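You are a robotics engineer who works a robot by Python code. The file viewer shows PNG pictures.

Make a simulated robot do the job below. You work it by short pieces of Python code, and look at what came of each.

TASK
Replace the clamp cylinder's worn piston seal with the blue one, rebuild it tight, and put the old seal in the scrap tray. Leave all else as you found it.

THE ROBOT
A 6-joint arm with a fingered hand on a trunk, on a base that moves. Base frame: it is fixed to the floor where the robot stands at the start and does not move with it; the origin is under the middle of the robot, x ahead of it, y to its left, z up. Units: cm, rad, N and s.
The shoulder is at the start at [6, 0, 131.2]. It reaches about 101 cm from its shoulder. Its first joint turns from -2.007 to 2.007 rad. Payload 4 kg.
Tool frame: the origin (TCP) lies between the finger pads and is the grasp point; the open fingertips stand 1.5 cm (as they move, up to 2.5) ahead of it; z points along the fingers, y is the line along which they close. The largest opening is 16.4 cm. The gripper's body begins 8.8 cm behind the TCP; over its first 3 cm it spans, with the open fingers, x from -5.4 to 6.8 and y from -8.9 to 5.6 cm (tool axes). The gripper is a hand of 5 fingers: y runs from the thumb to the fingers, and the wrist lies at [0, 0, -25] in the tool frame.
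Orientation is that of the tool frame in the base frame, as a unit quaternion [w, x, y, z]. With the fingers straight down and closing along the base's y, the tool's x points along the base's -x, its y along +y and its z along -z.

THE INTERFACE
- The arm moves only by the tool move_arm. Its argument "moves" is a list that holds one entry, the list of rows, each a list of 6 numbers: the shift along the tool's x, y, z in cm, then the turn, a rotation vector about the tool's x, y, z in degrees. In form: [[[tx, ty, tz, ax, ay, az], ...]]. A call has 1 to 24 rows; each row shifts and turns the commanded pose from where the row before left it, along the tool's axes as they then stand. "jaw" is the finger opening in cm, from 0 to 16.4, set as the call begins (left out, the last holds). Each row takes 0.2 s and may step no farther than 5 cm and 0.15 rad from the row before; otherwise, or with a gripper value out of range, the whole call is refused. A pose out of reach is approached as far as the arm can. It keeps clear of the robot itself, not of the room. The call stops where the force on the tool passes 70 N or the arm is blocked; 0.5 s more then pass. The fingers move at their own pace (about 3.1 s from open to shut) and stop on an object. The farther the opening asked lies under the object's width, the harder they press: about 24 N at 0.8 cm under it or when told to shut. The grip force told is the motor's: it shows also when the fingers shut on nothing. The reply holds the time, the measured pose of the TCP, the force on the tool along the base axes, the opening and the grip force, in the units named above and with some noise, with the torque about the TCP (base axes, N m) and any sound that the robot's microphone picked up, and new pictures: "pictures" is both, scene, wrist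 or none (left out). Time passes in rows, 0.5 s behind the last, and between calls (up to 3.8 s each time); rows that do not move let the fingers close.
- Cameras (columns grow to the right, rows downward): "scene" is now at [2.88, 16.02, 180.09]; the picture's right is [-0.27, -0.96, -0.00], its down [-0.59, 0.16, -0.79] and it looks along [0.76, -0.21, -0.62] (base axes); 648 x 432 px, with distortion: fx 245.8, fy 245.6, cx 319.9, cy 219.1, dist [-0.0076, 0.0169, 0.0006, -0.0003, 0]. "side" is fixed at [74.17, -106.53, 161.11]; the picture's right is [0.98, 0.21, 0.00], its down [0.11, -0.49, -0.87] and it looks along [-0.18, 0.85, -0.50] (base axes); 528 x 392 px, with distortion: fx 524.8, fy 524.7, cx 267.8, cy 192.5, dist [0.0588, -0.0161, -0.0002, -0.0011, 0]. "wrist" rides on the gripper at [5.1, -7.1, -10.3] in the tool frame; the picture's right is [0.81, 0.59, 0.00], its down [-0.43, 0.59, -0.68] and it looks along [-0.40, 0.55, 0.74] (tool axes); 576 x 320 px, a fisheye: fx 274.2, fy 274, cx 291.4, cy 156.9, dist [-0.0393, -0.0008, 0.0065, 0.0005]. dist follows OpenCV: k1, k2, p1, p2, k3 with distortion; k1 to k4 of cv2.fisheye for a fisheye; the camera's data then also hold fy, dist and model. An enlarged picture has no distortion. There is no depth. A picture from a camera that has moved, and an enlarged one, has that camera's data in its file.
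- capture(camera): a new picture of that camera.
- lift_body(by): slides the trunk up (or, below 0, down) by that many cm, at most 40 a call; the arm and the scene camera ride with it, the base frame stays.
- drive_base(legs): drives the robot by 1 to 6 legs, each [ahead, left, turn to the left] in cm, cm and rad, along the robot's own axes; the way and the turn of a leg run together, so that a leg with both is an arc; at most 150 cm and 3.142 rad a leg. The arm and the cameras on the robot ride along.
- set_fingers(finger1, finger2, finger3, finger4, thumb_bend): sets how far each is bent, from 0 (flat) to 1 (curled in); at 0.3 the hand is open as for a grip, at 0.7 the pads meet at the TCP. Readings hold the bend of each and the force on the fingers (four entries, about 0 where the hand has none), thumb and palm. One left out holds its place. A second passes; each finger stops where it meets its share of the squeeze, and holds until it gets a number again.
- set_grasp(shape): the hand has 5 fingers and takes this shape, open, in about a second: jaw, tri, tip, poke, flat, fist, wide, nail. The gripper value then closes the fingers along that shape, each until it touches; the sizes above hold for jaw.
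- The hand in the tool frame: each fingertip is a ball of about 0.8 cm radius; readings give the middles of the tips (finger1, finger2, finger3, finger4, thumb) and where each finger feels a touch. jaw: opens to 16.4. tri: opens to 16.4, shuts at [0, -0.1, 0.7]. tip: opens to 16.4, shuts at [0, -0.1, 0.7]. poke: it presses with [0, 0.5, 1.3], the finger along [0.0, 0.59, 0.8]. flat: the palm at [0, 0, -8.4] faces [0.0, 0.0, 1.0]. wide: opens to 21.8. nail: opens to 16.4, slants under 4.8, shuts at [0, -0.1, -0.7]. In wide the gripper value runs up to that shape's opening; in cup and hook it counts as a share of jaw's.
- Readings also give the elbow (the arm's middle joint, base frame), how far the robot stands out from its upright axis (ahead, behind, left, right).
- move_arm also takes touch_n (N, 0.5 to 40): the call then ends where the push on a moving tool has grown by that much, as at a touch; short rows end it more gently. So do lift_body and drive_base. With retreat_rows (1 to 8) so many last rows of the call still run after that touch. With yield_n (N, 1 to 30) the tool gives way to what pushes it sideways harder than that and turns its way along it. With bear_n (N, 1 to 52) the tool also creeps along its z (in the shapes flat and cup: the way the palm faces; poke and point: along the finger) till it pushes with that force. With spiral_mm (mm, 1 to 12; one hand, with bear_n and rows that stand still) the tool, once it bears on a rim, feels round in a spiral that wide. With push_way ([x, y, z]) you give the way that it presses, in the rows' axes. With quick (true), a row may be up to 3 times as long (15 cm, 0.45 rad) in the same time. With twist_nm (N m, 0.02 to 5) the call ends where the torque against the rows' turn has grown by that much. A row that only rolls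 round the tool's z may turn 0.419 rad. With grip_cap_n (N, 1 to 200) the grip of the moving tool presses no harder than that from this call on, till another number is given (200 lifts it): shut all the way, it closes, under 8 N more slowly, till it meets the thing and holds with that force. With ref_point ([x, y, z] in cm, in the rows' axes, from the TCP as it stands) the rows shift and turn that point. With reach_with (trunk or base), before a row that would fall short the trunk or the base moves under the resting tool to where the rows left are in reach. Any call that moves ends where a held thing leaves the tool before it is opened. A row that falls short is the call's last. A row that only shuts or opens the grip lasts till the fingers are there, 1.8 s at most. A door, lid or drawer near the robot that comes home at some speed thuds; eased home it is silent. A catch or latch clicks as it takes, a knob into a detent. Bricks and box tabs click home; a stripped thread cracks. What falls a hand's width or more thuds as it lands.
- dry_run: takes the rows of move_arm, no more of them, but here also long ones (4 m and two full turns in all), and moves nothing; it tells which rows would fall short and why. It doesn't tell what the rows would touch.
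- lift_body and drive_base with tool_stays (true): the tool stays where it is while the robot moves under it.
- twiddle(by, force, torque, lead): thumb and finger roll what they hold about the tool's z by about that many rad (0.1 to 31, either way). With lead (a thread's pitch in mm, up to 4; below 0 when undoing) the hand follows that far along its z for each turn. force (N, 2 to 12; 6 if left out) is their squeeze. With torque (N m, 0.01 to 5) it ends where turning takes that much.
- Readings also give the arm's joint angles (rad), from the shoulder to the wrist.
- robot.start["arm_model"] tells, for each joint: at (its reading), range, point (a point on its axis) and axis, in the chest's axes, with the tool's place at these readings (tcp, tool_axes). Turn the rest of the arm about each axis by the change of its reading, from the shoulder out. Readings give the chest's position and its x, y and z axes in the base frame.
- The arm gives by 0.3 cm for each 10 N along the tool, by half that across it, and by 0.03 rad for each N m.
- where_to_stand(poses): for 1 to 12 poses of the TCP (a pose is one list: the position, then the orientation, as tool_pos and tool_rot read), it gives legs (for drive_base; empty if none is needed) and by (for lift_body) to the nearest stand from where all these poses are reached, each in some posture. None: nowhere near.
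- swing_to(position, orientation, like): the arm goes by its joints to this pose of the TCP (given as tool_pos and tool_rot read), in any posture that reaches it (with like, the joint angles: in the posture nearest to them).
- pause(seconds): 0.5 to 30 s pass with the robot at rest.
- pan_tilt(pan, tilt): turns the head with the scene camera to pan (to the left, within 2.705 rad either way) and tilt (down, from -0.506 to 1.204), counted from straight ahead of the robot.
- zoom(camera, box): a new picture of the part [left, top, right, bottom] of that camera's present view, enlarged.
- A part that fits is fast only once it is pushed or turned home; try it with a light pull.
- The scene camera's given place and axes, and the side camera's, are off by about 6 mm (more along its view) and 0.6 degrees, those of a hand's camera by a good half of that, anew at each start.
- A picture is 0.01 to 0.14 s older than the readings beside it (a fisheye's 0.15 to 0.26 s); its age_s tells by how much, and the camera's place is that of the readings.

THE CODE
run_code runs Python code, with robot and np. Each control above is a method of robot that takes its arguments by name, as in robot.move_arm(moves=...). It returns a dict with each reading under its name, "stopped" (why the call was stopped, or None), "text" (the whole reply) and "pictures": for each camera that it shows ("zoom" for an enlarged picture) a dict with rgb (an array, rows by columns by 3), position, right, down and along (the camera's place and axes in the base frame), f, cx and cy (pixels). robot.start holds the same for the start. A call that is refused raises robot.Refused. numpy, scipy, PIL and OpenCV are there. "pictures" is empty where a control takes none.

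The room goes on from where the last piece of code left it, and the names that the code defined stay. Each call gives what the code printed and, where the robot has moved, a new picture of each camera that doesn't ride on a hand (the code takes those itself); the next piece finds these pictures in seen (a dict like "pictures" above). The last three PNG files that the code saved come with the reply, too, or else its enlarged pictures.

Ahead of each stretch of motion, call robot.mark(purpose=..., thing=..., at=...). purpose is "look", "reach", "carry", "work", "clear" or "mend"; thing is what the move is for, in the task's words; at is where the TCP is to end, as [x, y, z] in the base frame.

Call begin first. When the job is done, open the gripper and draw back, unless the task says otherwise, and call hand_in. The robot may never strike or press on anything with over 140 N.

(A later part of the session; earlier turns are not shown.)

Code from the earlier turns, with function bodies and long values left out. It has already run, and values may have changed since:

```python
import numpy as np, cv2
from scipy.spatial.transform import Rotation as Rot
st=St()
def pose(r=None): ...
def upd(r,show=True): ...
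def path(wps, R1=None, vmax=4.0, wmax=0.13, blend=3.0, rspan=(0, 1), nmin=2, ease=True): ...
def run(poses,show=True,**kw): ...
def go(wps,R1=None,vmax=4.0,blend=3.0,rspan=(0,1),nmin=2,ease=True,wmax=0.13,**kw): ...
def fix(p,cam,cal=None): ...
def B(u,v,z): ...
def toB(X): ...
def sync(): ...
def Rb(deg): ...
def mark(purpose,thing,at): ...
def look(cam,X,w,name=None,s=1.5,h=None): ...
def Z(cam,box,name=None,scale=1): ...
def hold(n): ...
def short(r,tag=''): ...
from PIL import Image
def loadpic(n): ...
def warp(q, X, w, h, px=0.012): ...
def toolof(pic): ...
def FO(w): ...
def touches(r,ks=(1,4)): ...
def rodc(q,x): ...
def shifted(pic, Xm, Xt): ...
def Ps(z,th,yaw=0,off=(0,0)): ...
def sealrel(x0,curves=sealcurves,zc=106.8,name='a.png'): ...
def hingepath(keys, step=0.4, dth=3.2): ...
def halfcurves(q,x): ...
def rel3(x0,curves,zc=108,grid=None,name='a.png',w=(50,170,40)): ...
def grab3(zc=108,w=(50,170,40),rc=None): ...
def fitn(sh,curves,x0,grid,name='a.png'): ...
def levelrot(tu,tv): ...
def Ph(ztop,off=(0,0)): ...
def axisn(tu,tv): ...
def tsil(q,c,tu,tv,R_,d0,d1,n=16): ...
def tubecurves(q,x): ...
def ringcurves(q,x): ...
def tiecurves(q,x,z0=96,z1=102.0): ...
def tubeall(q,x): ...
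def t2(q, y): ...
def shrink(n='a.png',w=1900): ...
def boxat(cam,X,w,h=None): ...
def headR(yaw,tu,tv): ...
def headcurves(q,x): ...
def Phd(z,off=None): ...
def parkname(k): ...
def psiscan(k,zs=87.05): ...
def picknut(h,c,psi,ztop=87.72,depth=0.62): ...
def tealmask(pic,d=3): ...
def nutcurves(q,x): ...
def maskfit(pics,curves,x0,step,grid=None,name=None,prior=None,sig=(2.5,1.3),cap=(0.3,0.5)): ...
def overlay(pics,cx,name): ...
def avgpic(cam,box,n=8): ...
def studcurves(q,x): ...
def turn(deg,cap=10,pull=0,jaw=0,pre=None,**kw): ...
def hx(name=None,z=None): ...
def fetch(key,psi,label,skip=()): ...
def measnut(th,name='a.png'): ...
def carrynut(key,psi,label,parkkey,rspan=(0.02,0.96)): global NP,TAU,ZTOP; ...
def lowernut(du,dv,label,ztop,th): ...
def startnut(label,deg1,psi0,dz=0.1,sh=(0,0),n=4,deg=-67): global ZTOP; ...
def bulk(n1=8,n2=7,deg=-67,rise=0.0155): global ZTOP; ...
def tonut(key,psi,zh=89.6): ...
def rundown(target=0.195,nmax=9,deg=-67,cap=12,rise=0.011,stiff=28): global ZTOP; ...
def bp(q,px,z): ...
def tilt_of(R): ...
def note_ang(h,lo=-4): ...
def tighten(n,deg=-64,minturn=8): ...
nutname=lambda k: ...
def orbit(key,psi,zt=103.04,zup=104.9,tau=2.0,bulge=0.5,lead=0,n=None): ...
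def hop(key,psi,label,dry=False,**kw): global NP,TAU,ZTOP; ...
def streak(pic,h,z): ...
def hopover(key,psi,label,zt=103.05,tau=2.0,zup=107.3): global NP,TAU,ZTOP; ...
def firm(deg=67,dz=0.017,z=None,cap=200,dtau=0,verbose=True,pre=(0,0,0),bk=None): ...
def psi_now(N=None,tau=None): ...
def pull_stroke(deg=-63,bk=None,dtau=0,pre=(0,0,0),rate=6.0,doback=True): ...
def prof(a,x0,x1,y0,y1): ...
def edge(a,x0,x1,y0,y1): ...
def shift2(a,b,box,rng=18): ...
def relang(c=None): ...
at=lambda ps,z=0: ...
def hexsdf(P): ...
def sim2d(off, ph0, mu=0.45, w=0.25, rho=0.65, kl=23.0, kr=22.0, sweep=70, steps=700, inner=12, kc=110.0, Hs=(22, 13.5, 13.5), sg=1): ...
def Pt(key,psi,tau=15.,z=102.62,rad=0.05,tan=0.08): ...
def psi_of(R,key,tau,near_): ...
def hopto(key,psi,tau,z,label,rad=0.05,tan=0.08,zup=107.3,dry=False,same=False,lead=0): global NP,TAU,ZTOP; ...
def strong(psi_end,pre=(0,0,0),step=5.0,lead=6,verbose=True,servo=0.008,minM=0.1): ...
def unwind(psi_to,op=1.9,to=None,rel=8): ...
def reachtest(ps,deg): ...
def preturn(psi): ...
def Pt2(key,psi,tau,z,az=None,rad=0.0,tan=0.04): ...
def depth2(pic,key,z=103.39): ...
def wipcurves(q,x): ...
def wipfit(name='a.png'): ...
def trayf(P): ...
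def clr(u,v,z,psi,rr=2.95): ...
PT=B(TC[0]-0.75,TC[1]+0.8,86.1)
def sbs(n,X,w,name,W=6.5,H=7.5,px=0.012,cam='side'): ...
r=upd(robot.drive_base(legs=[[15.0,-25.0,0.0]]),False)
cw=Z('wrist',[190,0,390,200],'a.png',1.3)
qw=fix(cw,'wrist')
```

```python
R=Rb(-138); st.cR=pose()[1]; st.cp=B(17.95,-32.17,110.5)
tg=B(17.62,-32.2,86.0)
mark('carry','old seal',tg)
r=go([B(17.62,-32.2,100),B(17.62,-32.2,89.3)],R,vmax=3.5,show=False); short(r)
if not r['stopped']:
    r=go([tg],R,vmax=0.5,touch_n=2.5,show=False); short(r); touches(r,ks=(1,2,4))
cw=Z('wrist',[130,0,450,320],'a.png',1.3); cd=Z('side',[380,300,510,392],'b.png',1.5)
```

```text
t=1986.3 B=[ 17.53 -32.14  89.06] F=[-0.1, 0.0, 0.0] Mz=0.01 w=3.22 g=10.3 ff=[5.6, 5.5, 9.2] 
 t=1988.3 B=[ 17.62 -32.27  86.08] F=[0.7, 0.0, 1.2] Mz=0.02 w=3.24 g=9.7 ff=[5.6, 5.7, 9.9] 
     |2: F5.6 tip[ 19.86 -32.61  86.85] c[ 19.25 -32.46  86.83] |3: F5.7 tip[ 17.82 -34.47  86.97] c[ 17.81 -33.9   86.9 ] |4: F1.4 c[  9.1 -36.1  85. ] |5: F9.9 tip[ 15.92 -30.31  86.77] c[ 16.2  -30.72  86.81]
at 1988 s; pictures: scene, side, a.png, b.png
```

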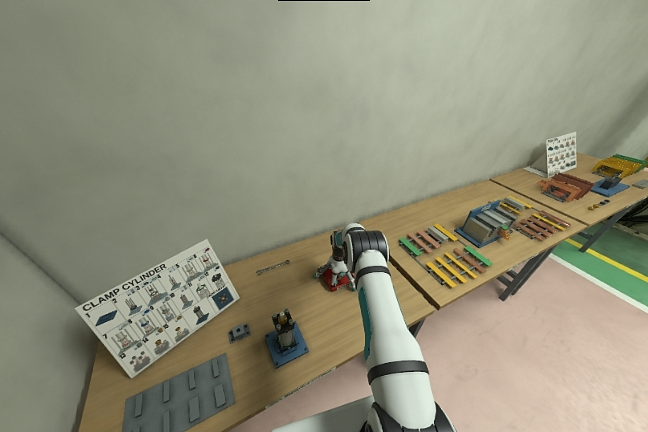

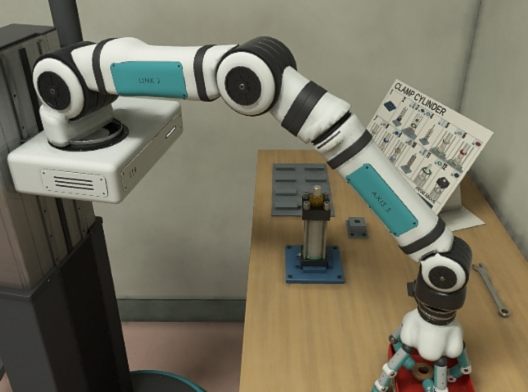

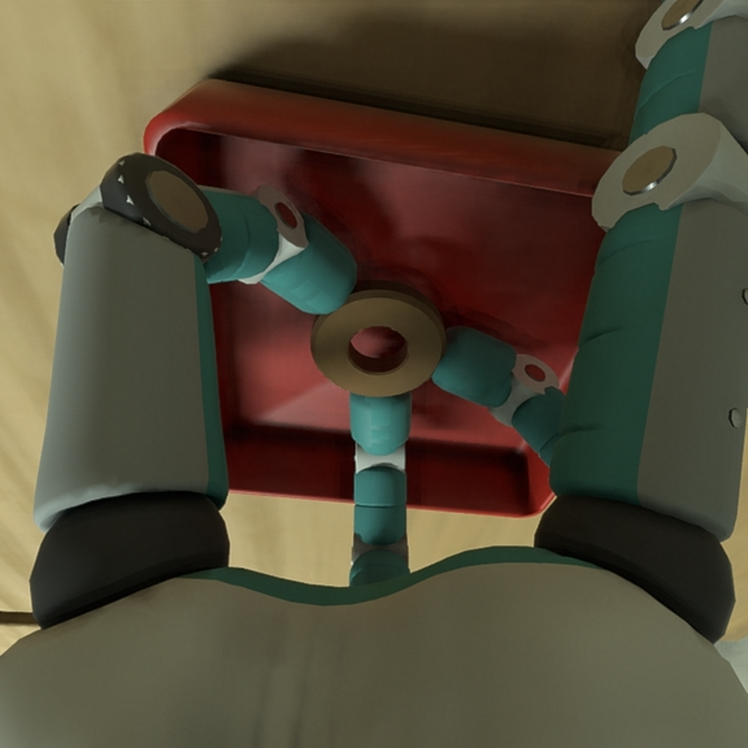

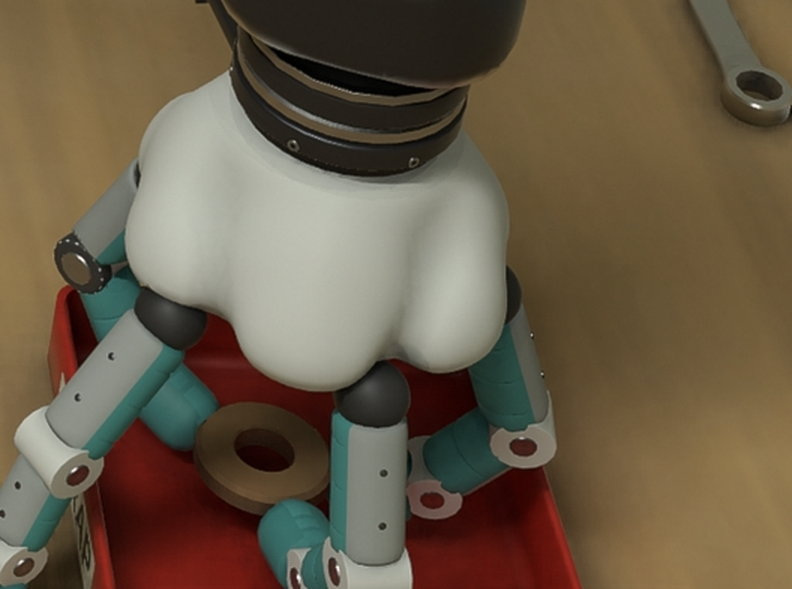

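```python
R=Rb(-138); p0=toB(st.cp)
mark('clear','old seal',B(p0[0],p0[1],91.5))
r=run(hold(2)+[(B(p0[0],p0[1],p0[2]+k),R) for k in (0.5,1.6,3.4,5.5)],jaw=4.15,show=False); short(r); touches(r,ks=(1,2,4))
cw=Z('wrist',[130,0,450,320],'a.png',1.3); cd=Z('side',[380,300,510,392],'b.png',1.5)
```

```text
t=1990.8 B=[ 17.58 -32.23  91.47] F=[-0.6, 0.7, -0.1] Mz=0.03 w=4.12 g=0.0 ff=[0.0, 0.1, 0.0]
at 1991 s; pictures: scene, side, a.png, b.png
```

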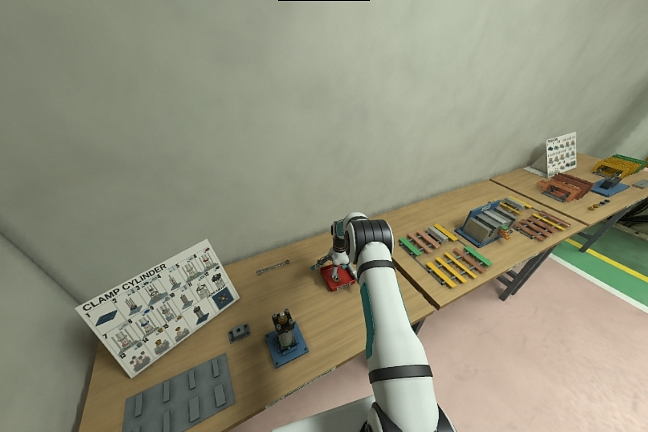

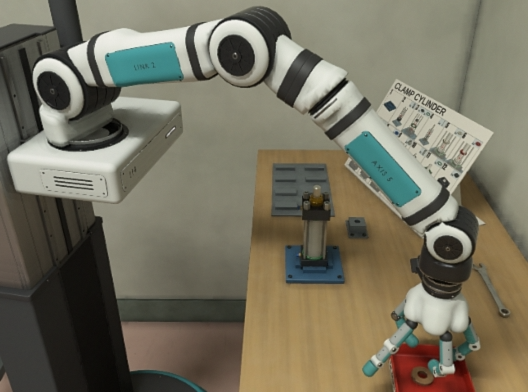

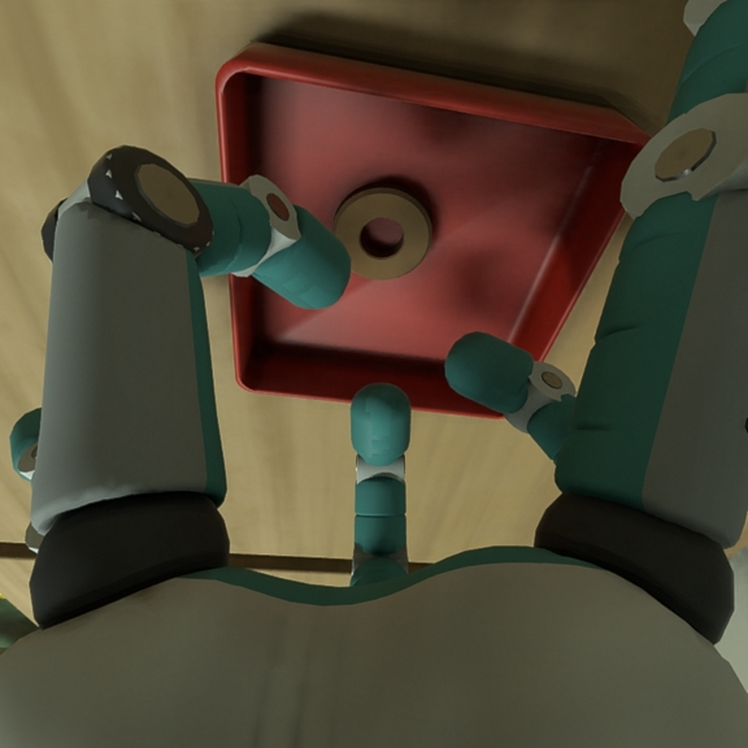

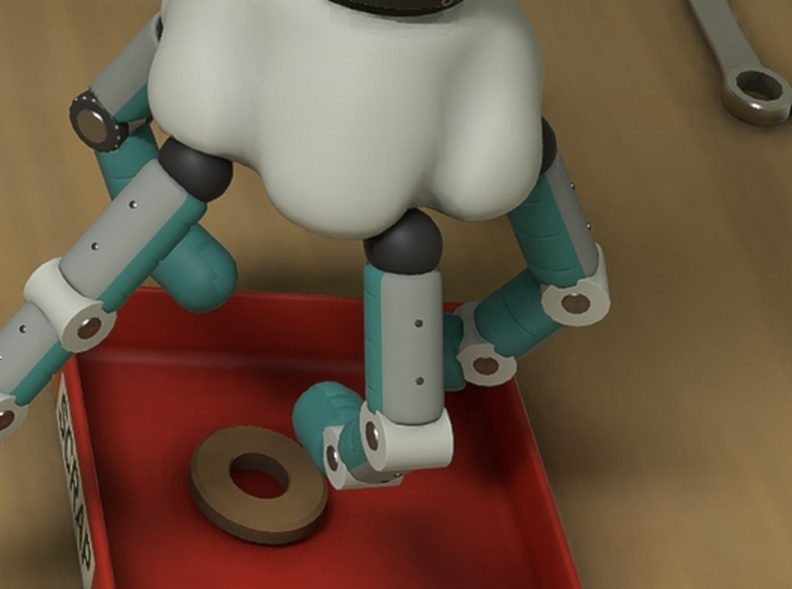

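```python
R=Rb(-138); p0=st.cp.copy(); tg=np.array([73.0,-41.0,115.0])
ps=path([p0+[0,0,9],tg],R,vmax=3.5,blend=6)
mark('clear','old seal',tg)
r=run(ps,jaw=14,show=False); short(r)
A,Bm=sbs(17,(0,0,103.2),55,'a.png',W=8.5,H=8)
c1=Z('scene',[60,215,400,432],'b.png',1.8)
s0=robot.start['pictures']['side']['rgb']; s1=robot.capture(camera='side')['pictures']['side']['rgb']
Image.fromarray(np.hstack([s0,s1])).resize((1584,588),Image.LANCZOS).save('c.png')
```

```text
t=1993.5 B=[  3.4 -32.6 115. ] F=[0.5, 0.4, 1.0] Mz=-0.03 w=13.91 g=0.1 ff=[0.2, 0.1, 0.0]
at 1994 s; pictures: scene, side, a.png, b.png, c.png
```

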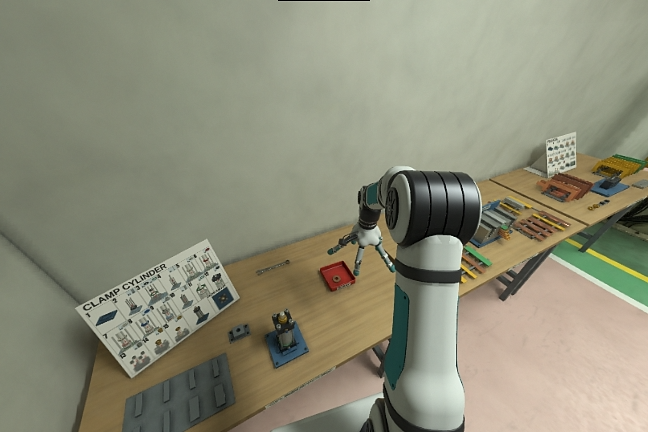

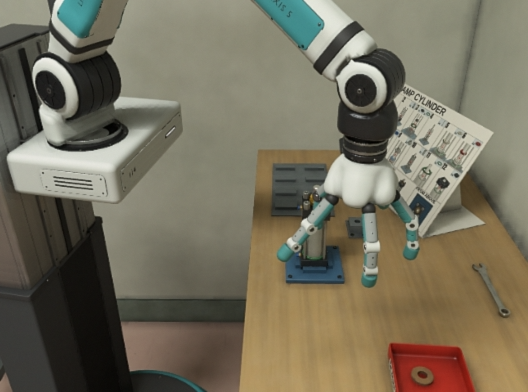

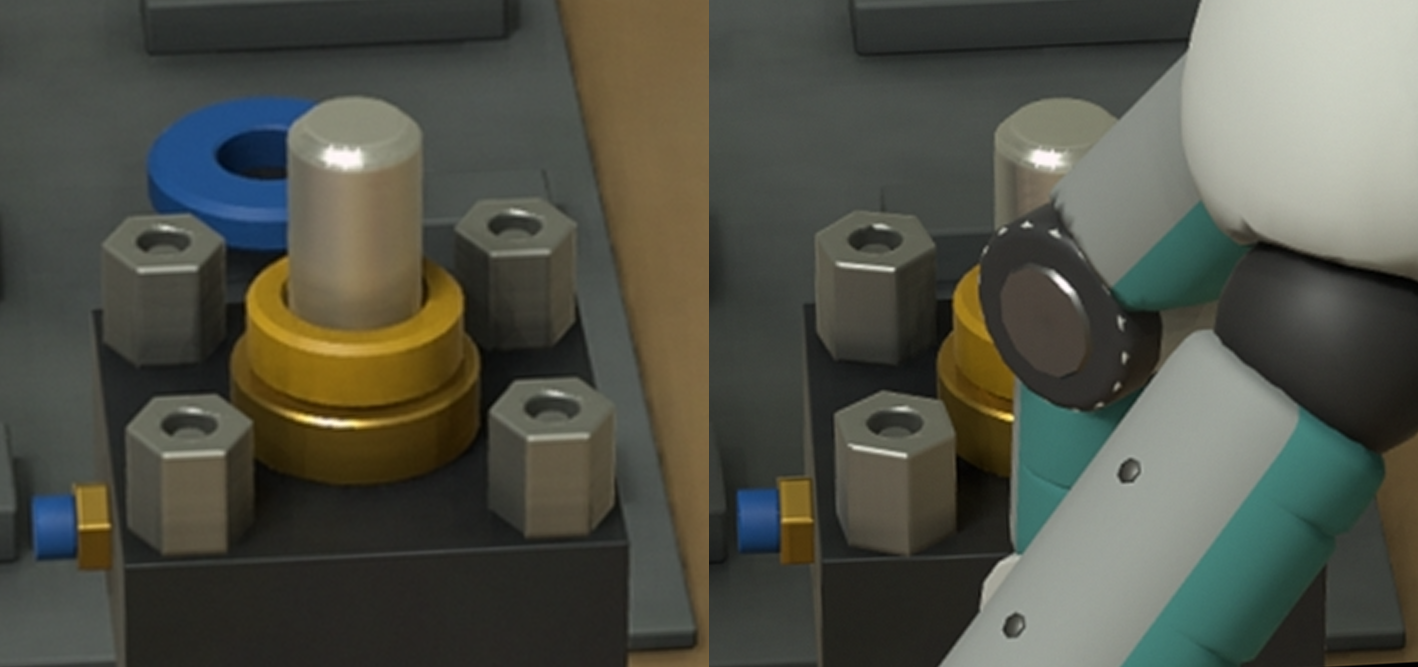

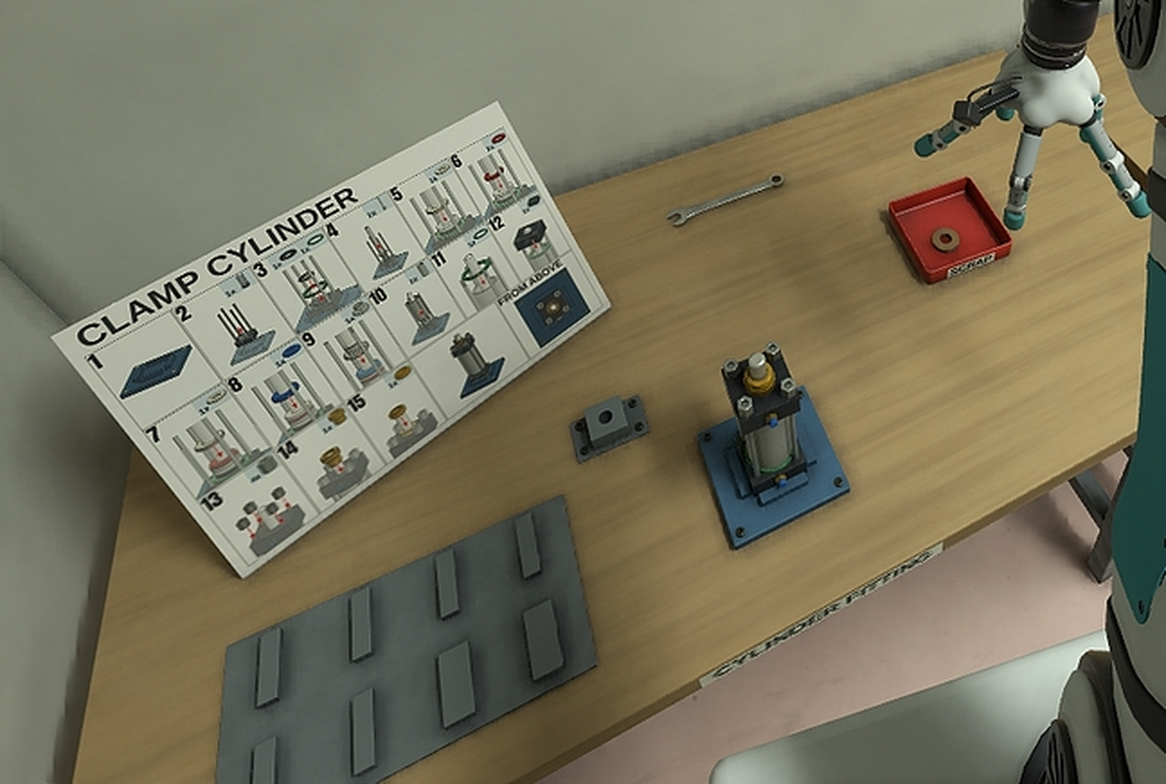

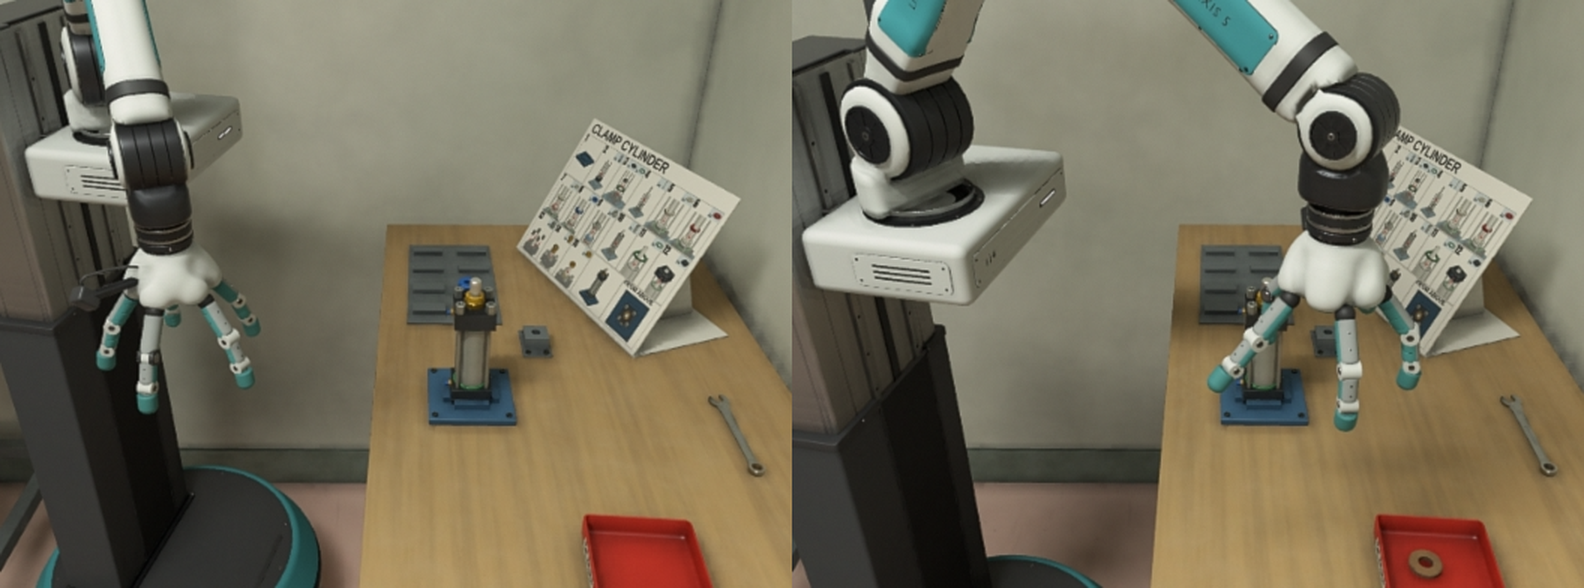

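Request:
hand_in()

```text
Handed in.
```

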